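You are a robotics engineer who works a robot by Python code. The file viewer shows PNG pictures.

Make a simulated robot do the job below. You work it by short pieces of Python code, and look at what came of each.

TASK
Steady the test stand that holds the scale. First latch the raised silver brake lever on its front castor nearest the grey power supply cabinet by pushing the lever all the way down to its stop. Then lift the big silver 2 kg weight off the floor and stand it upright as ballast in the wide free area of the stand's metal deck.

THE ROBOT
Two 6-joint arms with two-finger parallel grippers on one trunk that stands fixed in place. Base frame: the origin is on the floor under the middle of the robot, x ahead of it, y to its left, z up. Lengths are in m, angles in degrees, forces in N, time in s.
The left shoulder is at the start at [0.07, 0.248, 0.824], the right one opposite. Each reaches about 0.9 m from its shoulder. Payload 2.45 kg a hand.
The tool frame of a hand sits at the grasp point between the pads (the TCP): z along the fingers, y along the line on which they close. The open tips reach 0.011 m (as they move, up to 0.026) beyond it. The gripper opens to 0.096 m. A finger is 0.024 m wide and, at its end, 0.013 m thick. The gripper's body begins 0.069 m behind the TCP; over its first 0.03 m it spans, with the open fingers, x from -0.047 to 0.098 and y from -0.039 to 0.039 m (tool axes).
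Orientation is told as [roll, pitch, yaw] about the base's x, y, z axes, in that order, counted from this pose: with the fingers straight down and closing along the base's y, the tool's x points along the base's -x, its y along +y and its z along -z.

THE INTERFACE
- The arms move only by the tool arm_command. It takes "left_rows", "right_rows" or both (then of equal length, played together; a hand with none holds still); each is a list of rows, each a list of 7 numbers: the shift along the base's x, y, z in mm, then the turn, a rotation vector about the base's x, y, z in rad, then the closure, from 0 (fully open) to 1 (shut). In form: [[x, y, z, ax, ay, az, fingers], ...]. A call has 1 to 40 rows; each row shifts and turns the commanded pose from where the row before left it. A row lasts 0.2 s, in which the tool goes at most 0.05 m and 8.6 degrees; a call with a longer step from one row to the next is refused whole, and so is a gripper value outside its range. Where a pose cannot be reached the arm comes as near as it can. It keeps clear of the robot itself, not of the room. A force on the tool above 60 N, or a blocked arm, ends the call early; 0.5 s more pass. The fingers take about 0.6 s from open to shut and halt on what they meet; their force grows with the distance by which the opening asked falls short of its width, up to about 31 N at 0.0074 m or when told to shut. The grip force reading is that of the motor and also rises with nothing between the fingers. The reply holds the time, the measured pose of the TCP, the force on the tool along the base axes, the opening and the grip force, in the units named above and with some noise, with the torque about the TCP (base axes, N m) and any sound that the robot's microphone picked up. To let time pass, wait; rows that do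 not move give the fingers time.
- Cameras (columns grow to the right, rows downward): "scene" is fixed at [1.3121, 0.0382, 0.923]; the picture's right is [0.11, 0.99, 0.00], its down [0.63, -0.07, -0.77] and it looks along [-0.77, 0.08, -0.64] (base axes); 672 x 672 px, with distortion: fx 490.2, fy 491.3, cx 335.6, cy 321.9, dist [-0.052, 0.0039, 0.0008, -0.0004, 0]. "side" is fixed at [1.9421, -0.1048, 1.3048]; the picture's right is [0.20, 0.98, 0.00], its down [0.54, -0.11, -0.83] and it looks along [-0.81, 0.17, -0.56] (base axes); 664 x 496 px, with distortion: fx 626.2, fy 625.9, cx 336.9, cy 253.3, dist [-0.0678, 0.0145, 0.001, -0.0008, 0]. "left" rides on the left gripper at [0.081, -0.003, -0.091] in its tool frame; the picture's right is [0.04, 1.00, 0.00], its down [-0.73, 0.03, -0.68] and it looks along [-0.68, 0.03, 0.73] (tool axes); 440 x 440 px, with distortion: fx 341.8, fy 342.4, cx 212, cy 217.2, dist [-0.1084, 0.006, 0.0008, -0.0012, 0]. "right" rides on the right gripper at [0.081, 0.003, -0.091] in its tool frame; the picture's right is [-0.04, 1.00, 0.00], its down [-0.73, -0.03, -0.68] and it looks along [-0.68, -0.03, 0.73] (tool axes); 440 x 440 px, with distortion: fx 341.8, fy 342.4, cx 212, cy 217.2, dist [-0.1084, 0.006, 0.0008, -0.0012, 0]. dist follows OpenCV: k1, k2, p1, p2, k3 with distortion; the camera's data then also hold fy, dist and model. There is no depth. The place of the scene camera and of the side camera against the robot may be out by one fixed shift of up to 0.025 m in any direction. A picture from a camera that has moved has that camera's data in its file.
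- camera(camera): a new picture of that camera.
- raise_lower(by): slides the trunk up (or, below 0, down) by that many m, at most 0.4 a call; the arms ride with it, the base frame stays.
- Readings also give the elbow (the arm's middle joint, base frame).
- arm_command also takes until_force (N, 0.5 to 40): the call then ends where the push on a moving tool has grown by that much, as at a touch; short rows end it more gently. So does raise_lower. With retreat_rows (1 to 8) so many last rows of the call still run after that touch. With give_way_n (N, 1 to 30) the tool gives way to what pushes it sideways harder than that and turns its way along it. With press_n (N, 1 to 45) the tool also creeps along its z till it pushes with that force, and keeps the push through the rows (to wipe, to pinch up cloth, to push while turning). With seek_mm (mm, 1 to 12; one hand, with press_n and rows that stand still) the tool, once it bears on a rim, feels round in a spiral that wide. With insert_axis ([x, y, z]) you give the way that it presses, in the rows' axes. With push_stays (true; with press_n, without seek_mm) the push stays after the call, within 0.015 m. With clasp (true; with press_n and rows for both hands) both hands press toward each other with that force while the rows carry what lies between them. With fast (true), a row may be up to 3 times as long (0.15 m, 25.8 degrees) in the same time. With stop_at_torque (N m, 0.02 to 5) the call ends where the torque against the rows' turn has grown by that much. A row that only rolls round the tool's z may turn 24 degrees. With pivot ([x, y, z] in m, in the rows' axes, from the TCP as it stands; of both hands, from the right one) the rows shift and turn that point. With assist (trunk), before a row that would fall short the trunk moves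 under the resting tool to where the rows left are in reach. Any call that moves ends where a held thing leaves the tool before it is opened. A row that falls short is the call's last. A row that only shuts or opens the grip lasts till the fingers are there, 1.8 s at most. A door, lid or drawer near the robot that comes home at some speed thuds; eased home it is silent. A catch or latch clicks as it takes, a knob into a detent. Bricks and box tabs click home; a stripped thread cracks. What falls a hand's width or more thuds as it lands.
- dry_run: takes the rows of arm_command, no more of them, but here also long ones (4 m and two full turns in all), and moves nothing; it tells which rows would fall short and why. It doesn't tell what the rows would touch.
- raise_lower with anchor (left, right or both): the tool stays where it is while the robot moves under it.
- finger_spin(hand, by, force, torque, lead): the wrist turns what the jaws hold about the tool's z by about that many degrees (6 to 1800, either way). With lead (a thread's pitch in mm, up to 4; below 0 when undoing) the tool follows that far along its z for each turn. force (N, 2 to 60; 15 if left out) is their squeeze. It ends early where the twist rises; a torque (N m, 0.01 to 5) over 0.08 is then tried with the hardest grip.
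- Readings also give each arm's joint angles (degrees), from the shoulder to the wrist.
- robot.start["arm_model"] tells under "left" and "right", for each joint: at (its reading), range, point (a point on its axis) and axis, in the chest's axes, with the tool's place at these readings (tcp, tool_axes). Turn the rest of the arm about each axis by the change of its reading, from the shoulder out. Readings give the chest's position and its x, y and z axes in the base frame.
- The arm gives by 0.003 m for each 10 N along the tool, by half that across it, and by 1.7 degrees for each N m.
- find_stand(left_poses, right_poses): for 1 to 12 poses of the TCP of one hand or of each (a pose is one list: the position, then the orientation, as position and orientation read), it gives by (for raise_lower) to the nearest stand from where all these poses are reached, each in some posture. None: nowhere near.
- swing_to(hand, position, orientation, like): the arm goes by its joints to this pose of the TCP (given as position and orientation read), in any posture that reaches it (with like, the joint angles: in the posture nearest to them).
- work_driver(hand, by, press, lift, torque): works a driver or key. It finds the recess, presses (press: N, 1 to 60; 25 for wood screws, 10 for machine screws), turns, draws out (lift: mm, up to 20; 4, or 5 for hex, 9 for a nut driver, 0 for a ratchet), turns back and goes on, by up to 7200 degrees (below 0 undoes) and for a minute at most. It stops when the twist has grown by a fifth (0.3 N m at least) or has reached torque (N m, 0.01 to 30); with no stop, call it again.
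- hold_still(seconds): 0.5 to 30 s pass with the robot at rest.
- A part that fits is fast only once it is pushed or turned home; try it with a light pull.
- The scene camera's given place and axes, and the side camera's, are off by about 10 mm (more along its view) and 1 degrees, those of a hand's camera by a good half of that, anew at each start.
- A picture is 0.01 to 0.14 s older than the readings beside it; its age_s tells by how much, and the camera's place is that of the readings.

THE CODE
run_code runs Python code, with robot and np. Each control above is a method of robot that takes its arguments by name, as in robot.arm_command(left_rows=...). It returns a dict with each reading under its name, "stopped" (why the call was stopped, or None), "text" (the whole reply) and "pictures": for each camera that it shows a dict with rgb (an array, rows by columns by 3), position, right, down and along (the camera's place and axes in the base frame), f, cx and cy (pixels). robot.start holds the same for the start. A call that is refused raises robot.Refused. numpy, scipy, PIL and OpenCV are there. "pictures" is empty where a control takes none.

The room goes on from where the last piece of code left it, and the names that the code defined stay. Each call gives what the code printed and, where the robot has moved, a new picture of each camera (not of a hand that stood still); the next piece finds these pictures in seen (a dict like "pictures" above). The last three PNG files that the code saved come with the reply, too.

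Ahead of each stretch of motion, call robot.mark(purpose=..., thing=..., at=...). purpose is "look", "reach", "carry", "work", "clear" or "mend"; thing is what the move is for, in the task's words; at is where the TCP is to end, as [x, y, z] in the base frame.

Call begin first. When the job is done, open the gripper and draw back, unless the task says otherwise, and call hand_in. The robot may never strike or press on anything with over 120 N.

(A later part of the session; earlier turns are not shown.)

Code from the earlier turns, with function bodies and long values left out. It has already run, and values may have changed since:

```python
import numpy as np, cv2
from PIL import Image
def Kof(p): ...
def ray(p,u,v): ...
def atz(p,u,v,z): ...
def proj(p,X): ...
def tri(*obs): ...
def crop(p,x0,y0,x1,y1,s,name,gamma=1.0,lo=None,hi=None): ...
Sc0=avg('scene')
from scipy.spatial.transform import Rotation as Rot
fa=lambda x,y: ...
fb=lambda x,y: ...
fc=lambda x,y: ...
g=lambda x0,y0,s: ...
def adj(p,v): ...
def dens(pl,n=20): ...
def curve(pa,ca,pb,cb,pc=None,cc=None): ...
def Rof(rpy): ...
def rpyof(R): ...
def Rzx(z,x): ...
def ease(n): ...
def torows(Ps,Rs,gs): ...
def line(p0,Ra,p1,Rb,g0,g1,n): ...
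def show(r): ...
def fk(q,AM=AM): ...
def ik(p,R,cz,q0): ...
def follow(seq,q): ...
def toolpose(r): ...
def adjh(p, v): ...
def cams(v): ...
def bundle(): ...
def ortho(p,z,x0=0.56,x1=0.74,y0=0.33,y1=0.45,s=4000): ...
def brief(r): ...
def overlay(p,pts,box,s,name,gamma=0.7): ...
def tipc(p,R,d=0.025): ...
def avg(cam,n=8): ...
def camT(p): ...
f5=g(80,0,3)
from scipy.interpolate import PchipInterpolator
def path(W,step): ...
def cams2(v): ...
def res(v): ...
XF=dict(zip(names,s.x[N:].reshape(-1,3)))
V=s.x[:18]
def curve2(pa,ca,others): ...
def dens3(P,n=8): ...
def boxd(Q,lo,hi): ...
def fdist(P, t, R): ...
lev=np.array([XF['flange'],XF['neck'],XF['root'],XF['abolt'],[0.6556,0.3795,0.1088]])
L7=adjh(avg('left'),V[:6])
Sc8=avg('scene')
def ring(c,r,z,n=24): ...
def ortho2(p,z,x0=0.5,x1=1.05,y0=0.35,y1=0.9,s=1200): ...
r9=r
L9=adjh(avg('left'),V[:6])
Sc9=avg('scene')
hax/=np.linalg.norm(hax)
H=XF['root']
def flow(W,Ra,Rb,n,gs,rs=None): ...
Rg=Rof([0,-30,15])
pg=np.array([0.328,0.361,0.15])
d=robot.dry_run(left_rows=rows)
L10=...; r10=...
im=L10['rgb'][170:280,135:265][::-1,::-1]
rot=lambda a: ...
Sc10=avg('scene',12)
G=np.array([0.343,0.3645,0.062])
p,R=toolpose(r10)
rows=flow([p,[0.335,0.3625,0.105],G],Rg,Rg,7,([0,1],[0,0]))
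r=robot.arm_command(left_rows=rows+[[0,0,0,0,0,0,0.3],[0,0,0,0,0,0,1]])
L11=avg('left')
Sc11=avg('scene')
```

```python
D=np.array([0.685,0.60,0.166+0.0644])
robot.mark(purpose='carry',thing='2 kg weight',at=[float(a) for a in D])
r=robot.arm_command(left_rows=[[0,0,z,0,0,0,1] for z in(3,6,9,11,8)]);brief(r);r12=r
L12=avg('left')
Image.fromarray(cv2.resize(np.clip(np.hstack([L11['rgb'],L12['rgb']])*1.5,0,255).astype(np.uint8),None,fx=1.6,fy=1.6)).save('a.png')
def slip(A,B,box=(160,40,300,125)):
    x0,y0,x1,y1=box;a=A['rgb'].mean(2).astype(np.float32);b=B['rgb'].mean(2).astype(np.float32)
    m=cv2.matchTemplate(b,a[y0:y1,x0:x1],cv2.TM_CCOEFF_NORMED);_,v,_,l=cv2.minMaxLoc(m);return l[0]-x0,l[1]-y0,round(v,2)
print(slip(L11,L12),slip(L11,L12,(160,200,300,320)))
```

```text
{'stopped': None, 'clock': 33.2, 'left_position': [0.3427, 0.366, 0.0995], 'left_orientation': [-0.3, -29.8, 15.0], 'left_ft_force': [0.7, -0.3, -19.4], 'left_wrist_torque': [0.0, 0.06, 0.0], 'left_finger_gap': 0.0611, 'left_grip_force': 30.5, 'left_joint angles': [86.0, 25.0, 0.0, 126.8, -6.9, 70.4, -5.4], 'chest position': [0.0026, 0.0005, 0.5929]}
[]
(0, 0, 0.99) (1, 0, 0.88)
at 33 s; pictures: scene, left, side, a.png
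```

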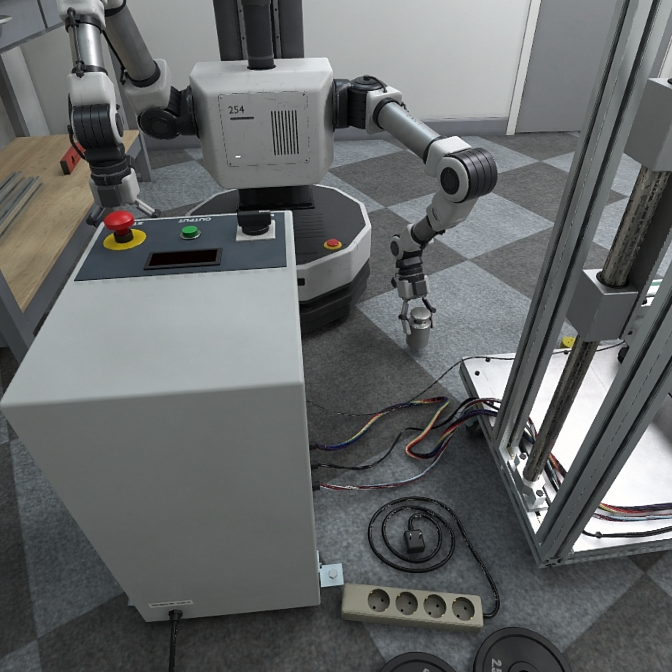

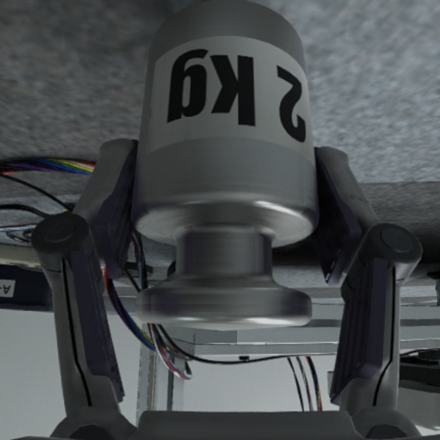

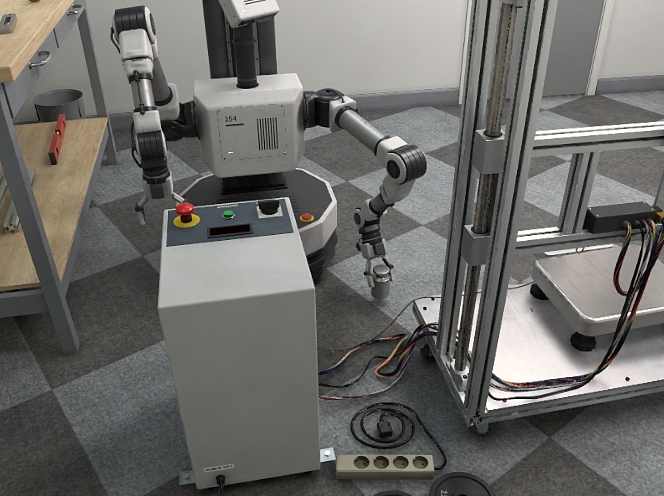

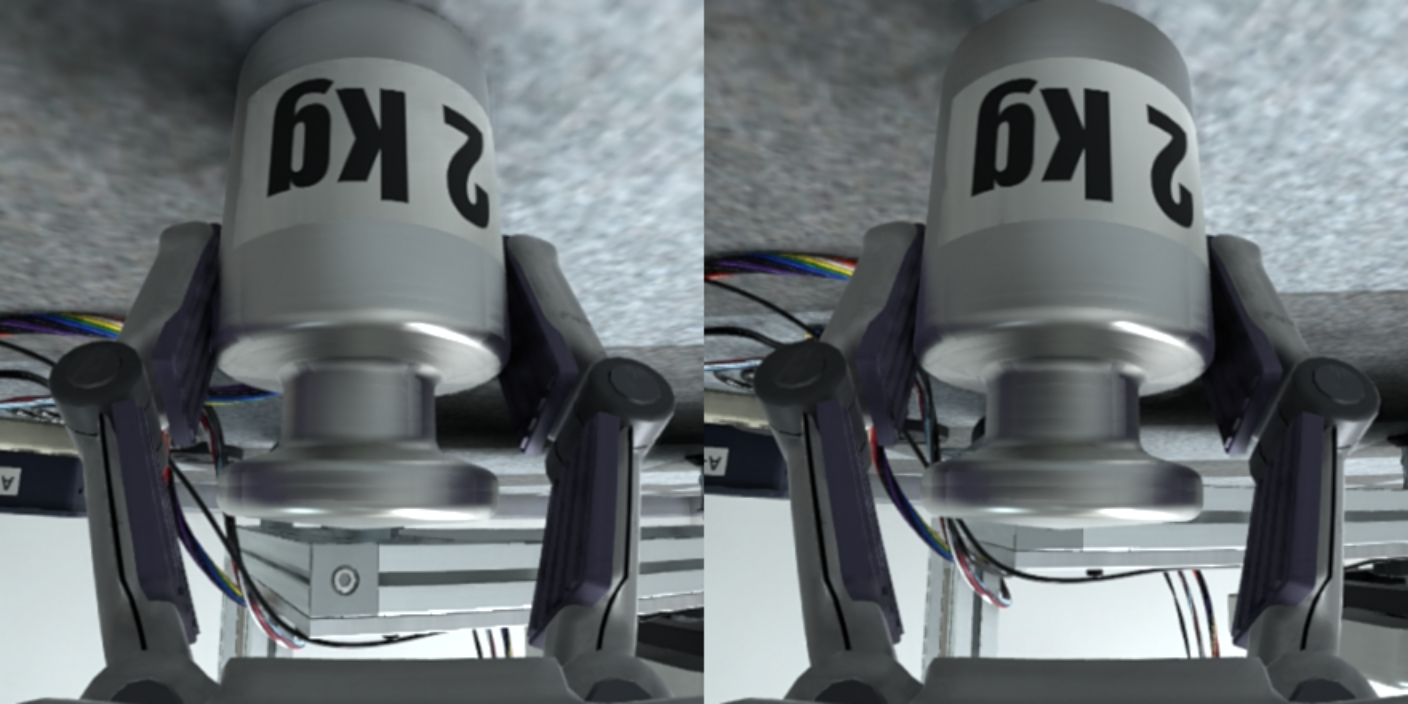

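```python
p,R=toolpose(r12);Rd=Rof([0,-30,50])
rows=flow([p,[0.365,0.378,0.20],[0.43,0.42,0.278],[0.52,0.485,0.288],[0.62,0.557,0.280],D+[0,0,0.018]],Rg,Rd,34,([0,1],[1,1]),rs=([0,0.1,0.75,1],[0,0.03,0.92,1]))
q=np.array(r12['left_joint angles']);pp=p.copy();RR=Rg.copy();Q=[]
for a in rows:
    pp=pp+np.array(a[:3])/1000;RR=Rot.from_rotvec(a[3:6]).as_matrix()@RR;q,e,_=ik(pp,RR,0.592,q);Q.append(q)
Q=np.array(Q);print(Q.min(0),Q.max(0),np.abs(np.diff(Q,axis=0)).max(0))
d=robot.dry_run(left_rows=rows+[[0,0,-25,0,0,0,1]]);print(d['text'])
if d['text']=='every row is in reach' and Q[:,3].max()<141 and Q[:,4].max()<155:
    r=robot.arm_command(left_rows=rows);brief(r);r13=r
    L13=avg('left');print(slip(L11,L13),slip(L11,L13,(160,200,300,320)))
```

```text
[  85.5615   24.8885    0.       56.848    -6.9007   19.7891 -117.78  ] [128.9898  42.2222   0.     140.0089 132.3547  70.2478  -5.2416] [5.3766 2.1671 0.     5.3375 8.2556 3.5272 7.6353]
every row is in reach
{'stopped': None, 'clock': 41.2, 'left_position': [0.6868, 0.598, 0.2486], 'left_orientation': [0.1, -29.9, 49.8], 'left_ft_force': [0.0, -0.5, -19.0], 'left_wrist_torque': [-0.04, 0.05, -0.01], 'left_finger_gap': 0.0611, 'left_grip_force': 30.6, 'left_joint angles': [103.2, 28.5, 0.0, 58.5, 129.1, 21.2, -115.0], 'chest position': [0.0033, 0.0011, 0.5924]}
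[]
(0, -1, 0.96) (2, -1, 0.63)
at 41 s; pictures: scene, left, side
```

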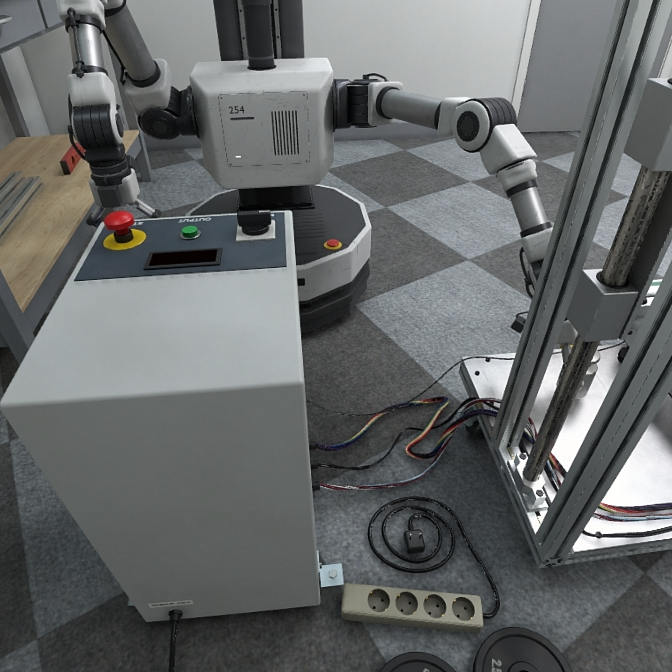

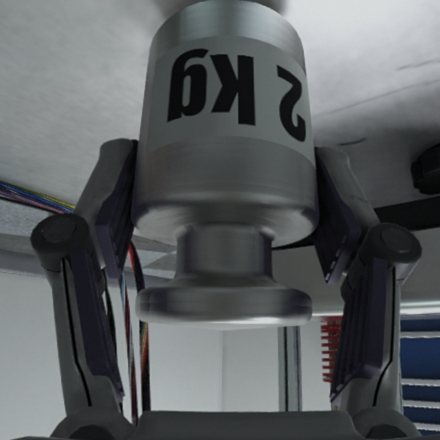

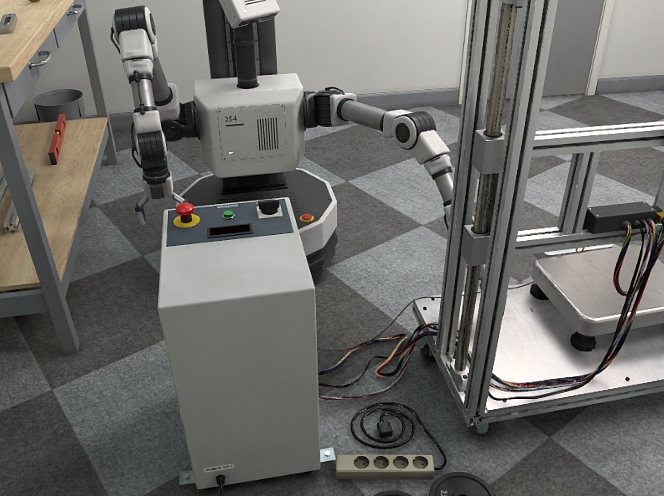

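```python
r=robot.arm_command(left_rows=[[0,0,-z,0,0,0,1] for z in(4,4,4,3,3,2,2,2,2,2,2,2)],until_force=17);brief(r);r14=r
L14=avg('left');print(slip(L11,L14))
```

```text
{'stopped': "stopped in row 11 (left hand): the force on the tool changed by as much as was asked; the commanded pose now lies on the row's line, as far along as the tool got", 'clock': 43.9, 'left_position': [0.686, 0.5978, 0.2279], 'left_orientation': [-0.2, -30.2, 49.8], 'left_ft_force': [0.0, 1.0, -14.5], 'left_wrist_torque': [-0.07, -0.07, 0.03], 'left_finger_gap': 0.0611, 'left_grip_force': 30.7, 'left_joint angles': [100.2, 28.1, 0.0, 56.8, 130.2, 19.7, -114.8], 'chest position': [0.0029, 0.0008, 0.5923]}
["stopped in row 11 (left hand): the force on the tool changed by as much as was asked; the commanded pose now lies on the row's line, as far along as the tool got"]
(0, 0, 0.95)
at 44 s; pictures: scene, left, side
```

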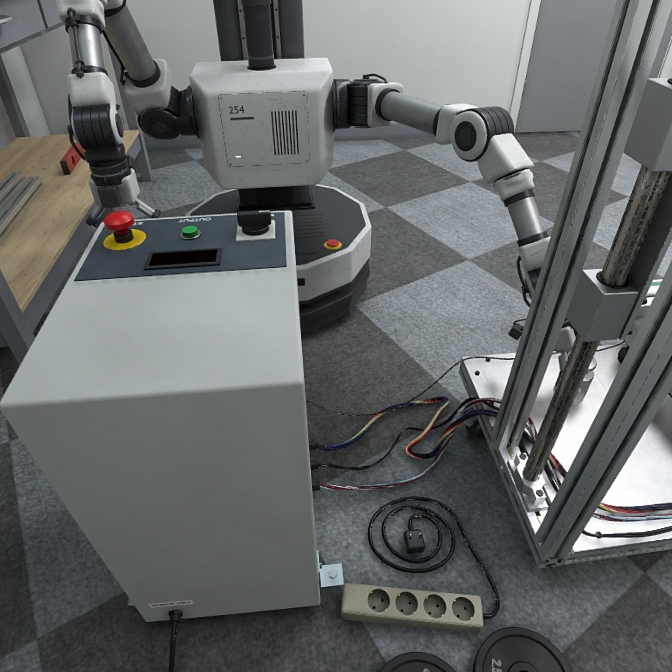

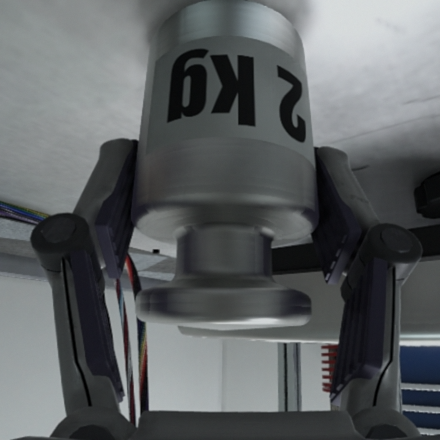

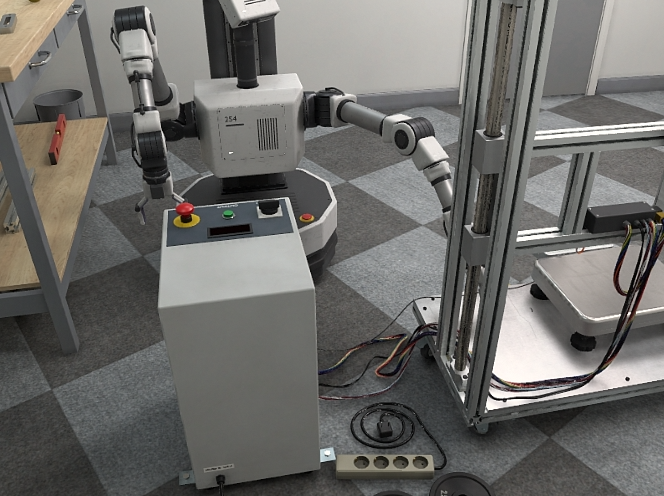

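```python
r=robot.arm_command(left_rows=[[0,0,-3,0,0,0,1],[0,0,-2,0,0,0,1]]);brief(r)
p,R=toolpose(r)
if r['left_ft_force'][2]>-10 and abs(p[2]-0.228)<0.003:
    end=np.array([0.53,0.46,0.345])
    rows=[[0,0,0,0,0,0,0.3],[0,0,0,0,0,0,0]]+flow([p,p-0.07*Rd[:,2],[0.61,0.525,0.33],end],Rd,Rof([0,-30,45]),13,([0,1],[0,0]))
    d=robot.dry_run(left_rows=rows);print(d['text'])
    if d['text']=='every row is in reach':
        robot.mark(purpose='clear',thing='2 kg weight',at=[float(a) for a in end])
        r=robot.arm_command(left_rows=rows);brief(r);r15=r
        L15=adjh(avg('left'),V[:6]);Sc15=avg('scene',12);Si15=avg('side')
        Dd=p
        overlay(L15,[(ring(Dd,0.0305,0.165),(255,0,0)),(ring(Dd,0.026,0.266),(0,0,255))],(0,0,440,440),2,'a.png',0.8)
        print('lever edge',Sc15['rgb'][422:431,468:471].mean((1,2)).round(0))
        Image.fromarray(np.clip(np.abs(Sc15['rgb']-Sc0['rgb'])*3,0,255).astype(np.uint8)).save('b.png')
        im=np.hstack([k['rgb'][385:445,440:500] for k in(Sc0,Sc8,Sc15)])
        Image.fromarray(cv2.resize(np.clip(im*1.7,0,255).astype(np.uint8),None,fx=8,fy=8,interpolation=cv2.INTER_CUBIC)).save('c.png')
```

```text
{'stopped': None, 'clock': 44.5, 'left_position': [0.686, 0.5978, 0.2279], 'left_orientation': [-0.2, -30.2, 49.8], 'left_ft_force': [-4.1, -1.4, -7.1], 'left_wrist_torque': [-0.09, -0.03, 0.01], 'left_finger_gap': 0.0611, 'left_grip_force': 31.0, 'left_joint angles': [99.9, 28.0, 0.0, 56.3, 131.1, 19.8, -115.6], 'chest position': [0.0026, 0.001, 0.5936]}
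[]
every row is in reach
{'stopped': None, 'clock': 50.3, 'left_position': [0.5303, 0.4607, 0.3394], 'left_orientation': [0.0, -30.0, 44.7], 'left_ft_force': [1.1, 0.4, -0.1], 'left_wrist_torque': [-0.01, -0.03, 0.01], 'left_finger_gap': 0.0959, 'left_grip_force': 0.0, 'left_joint angles': [134.6, 32.0, 0.0, 116.9, 58.9, 34.6, -47.4], 'chest position': [0.0022, 0.0015, 0.5919]}
[]
lever edge [55. 55. 56. 56. 32. 15. 16. 16. 16.]
at 50 s; pictures: scene, left, side, a.png, b.png, c.png
```

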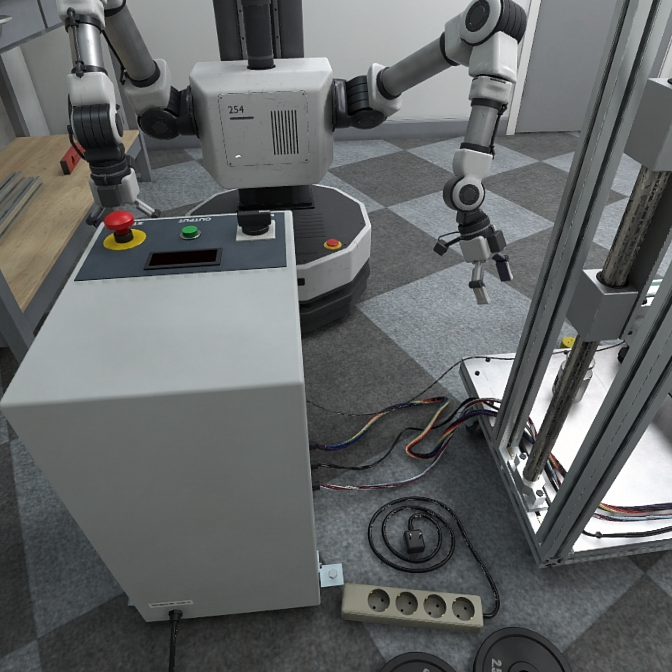

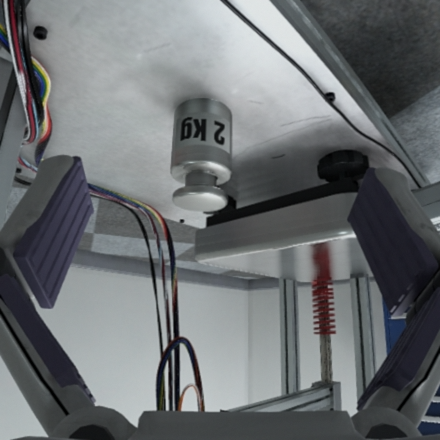

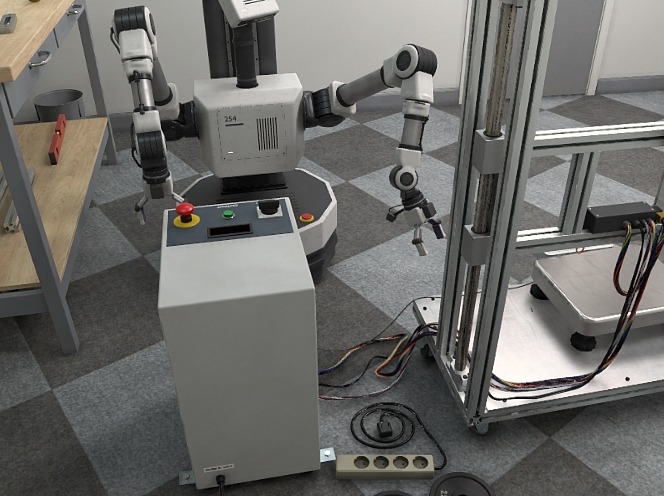

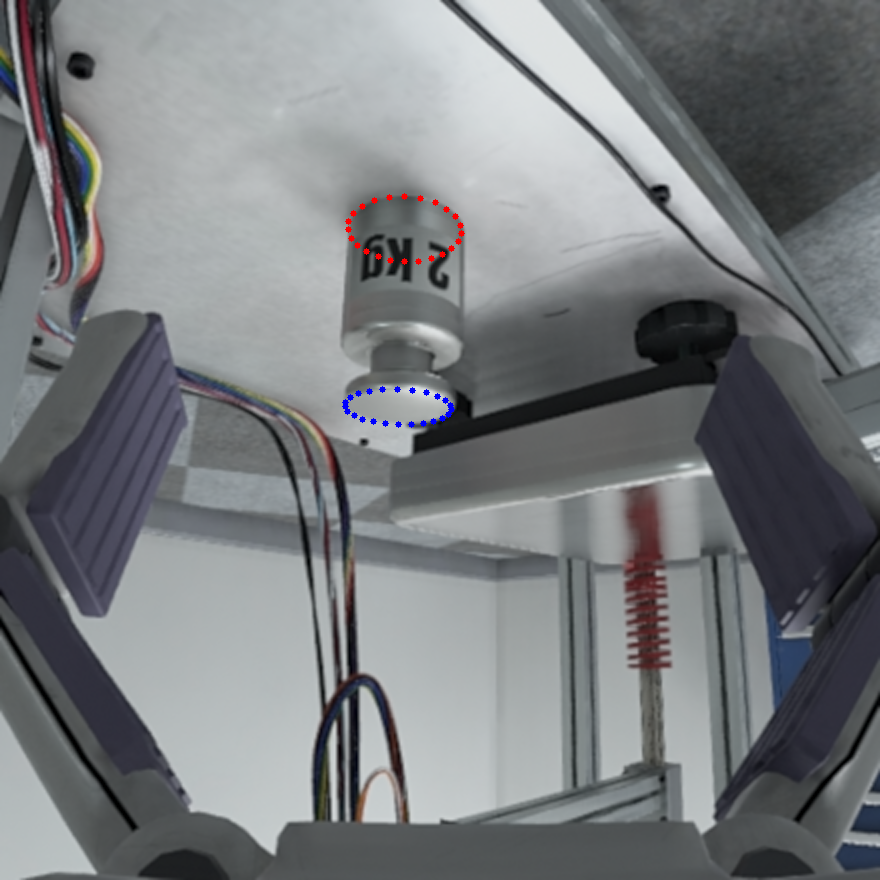

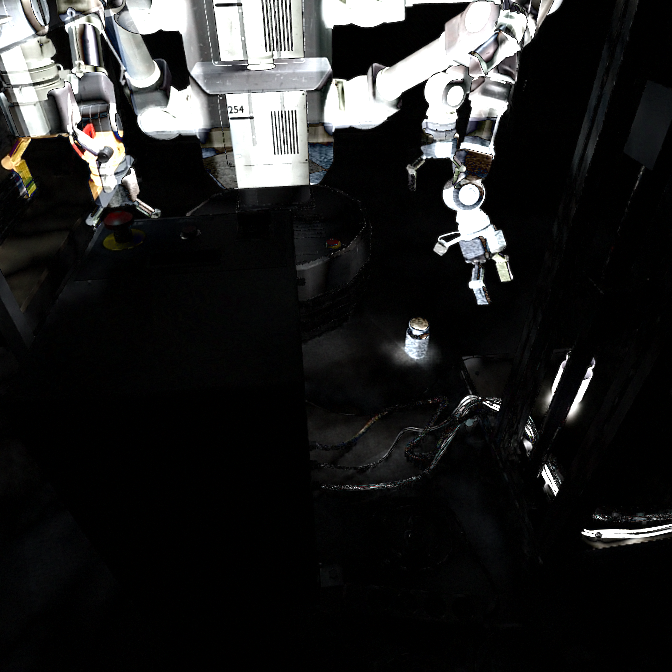

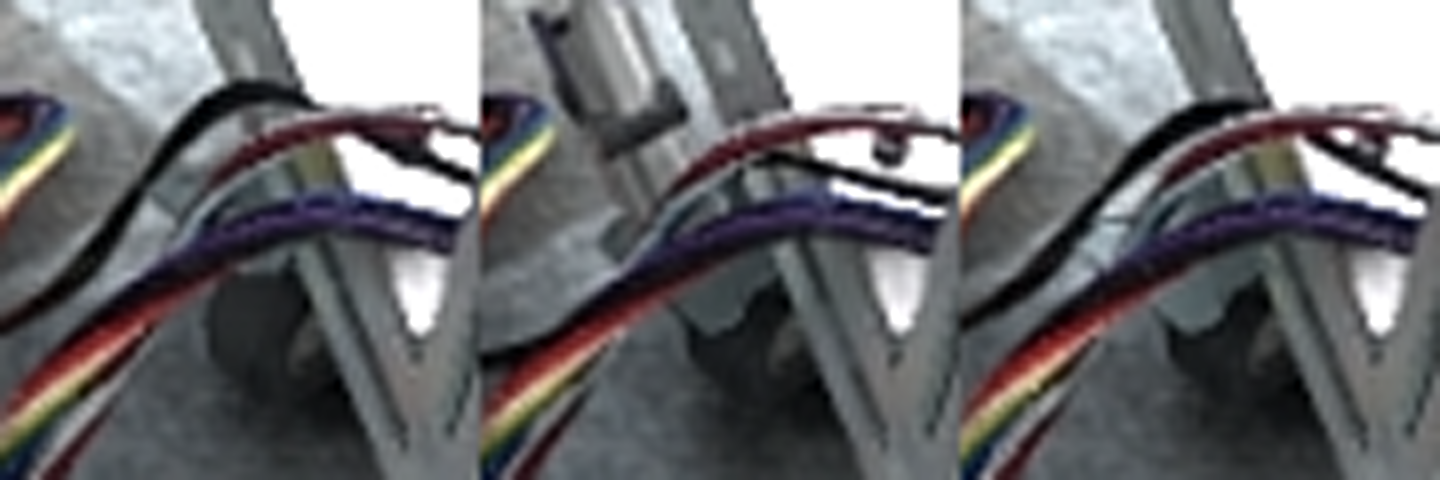

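Request:
hand_in()

```text
Handed in.
```

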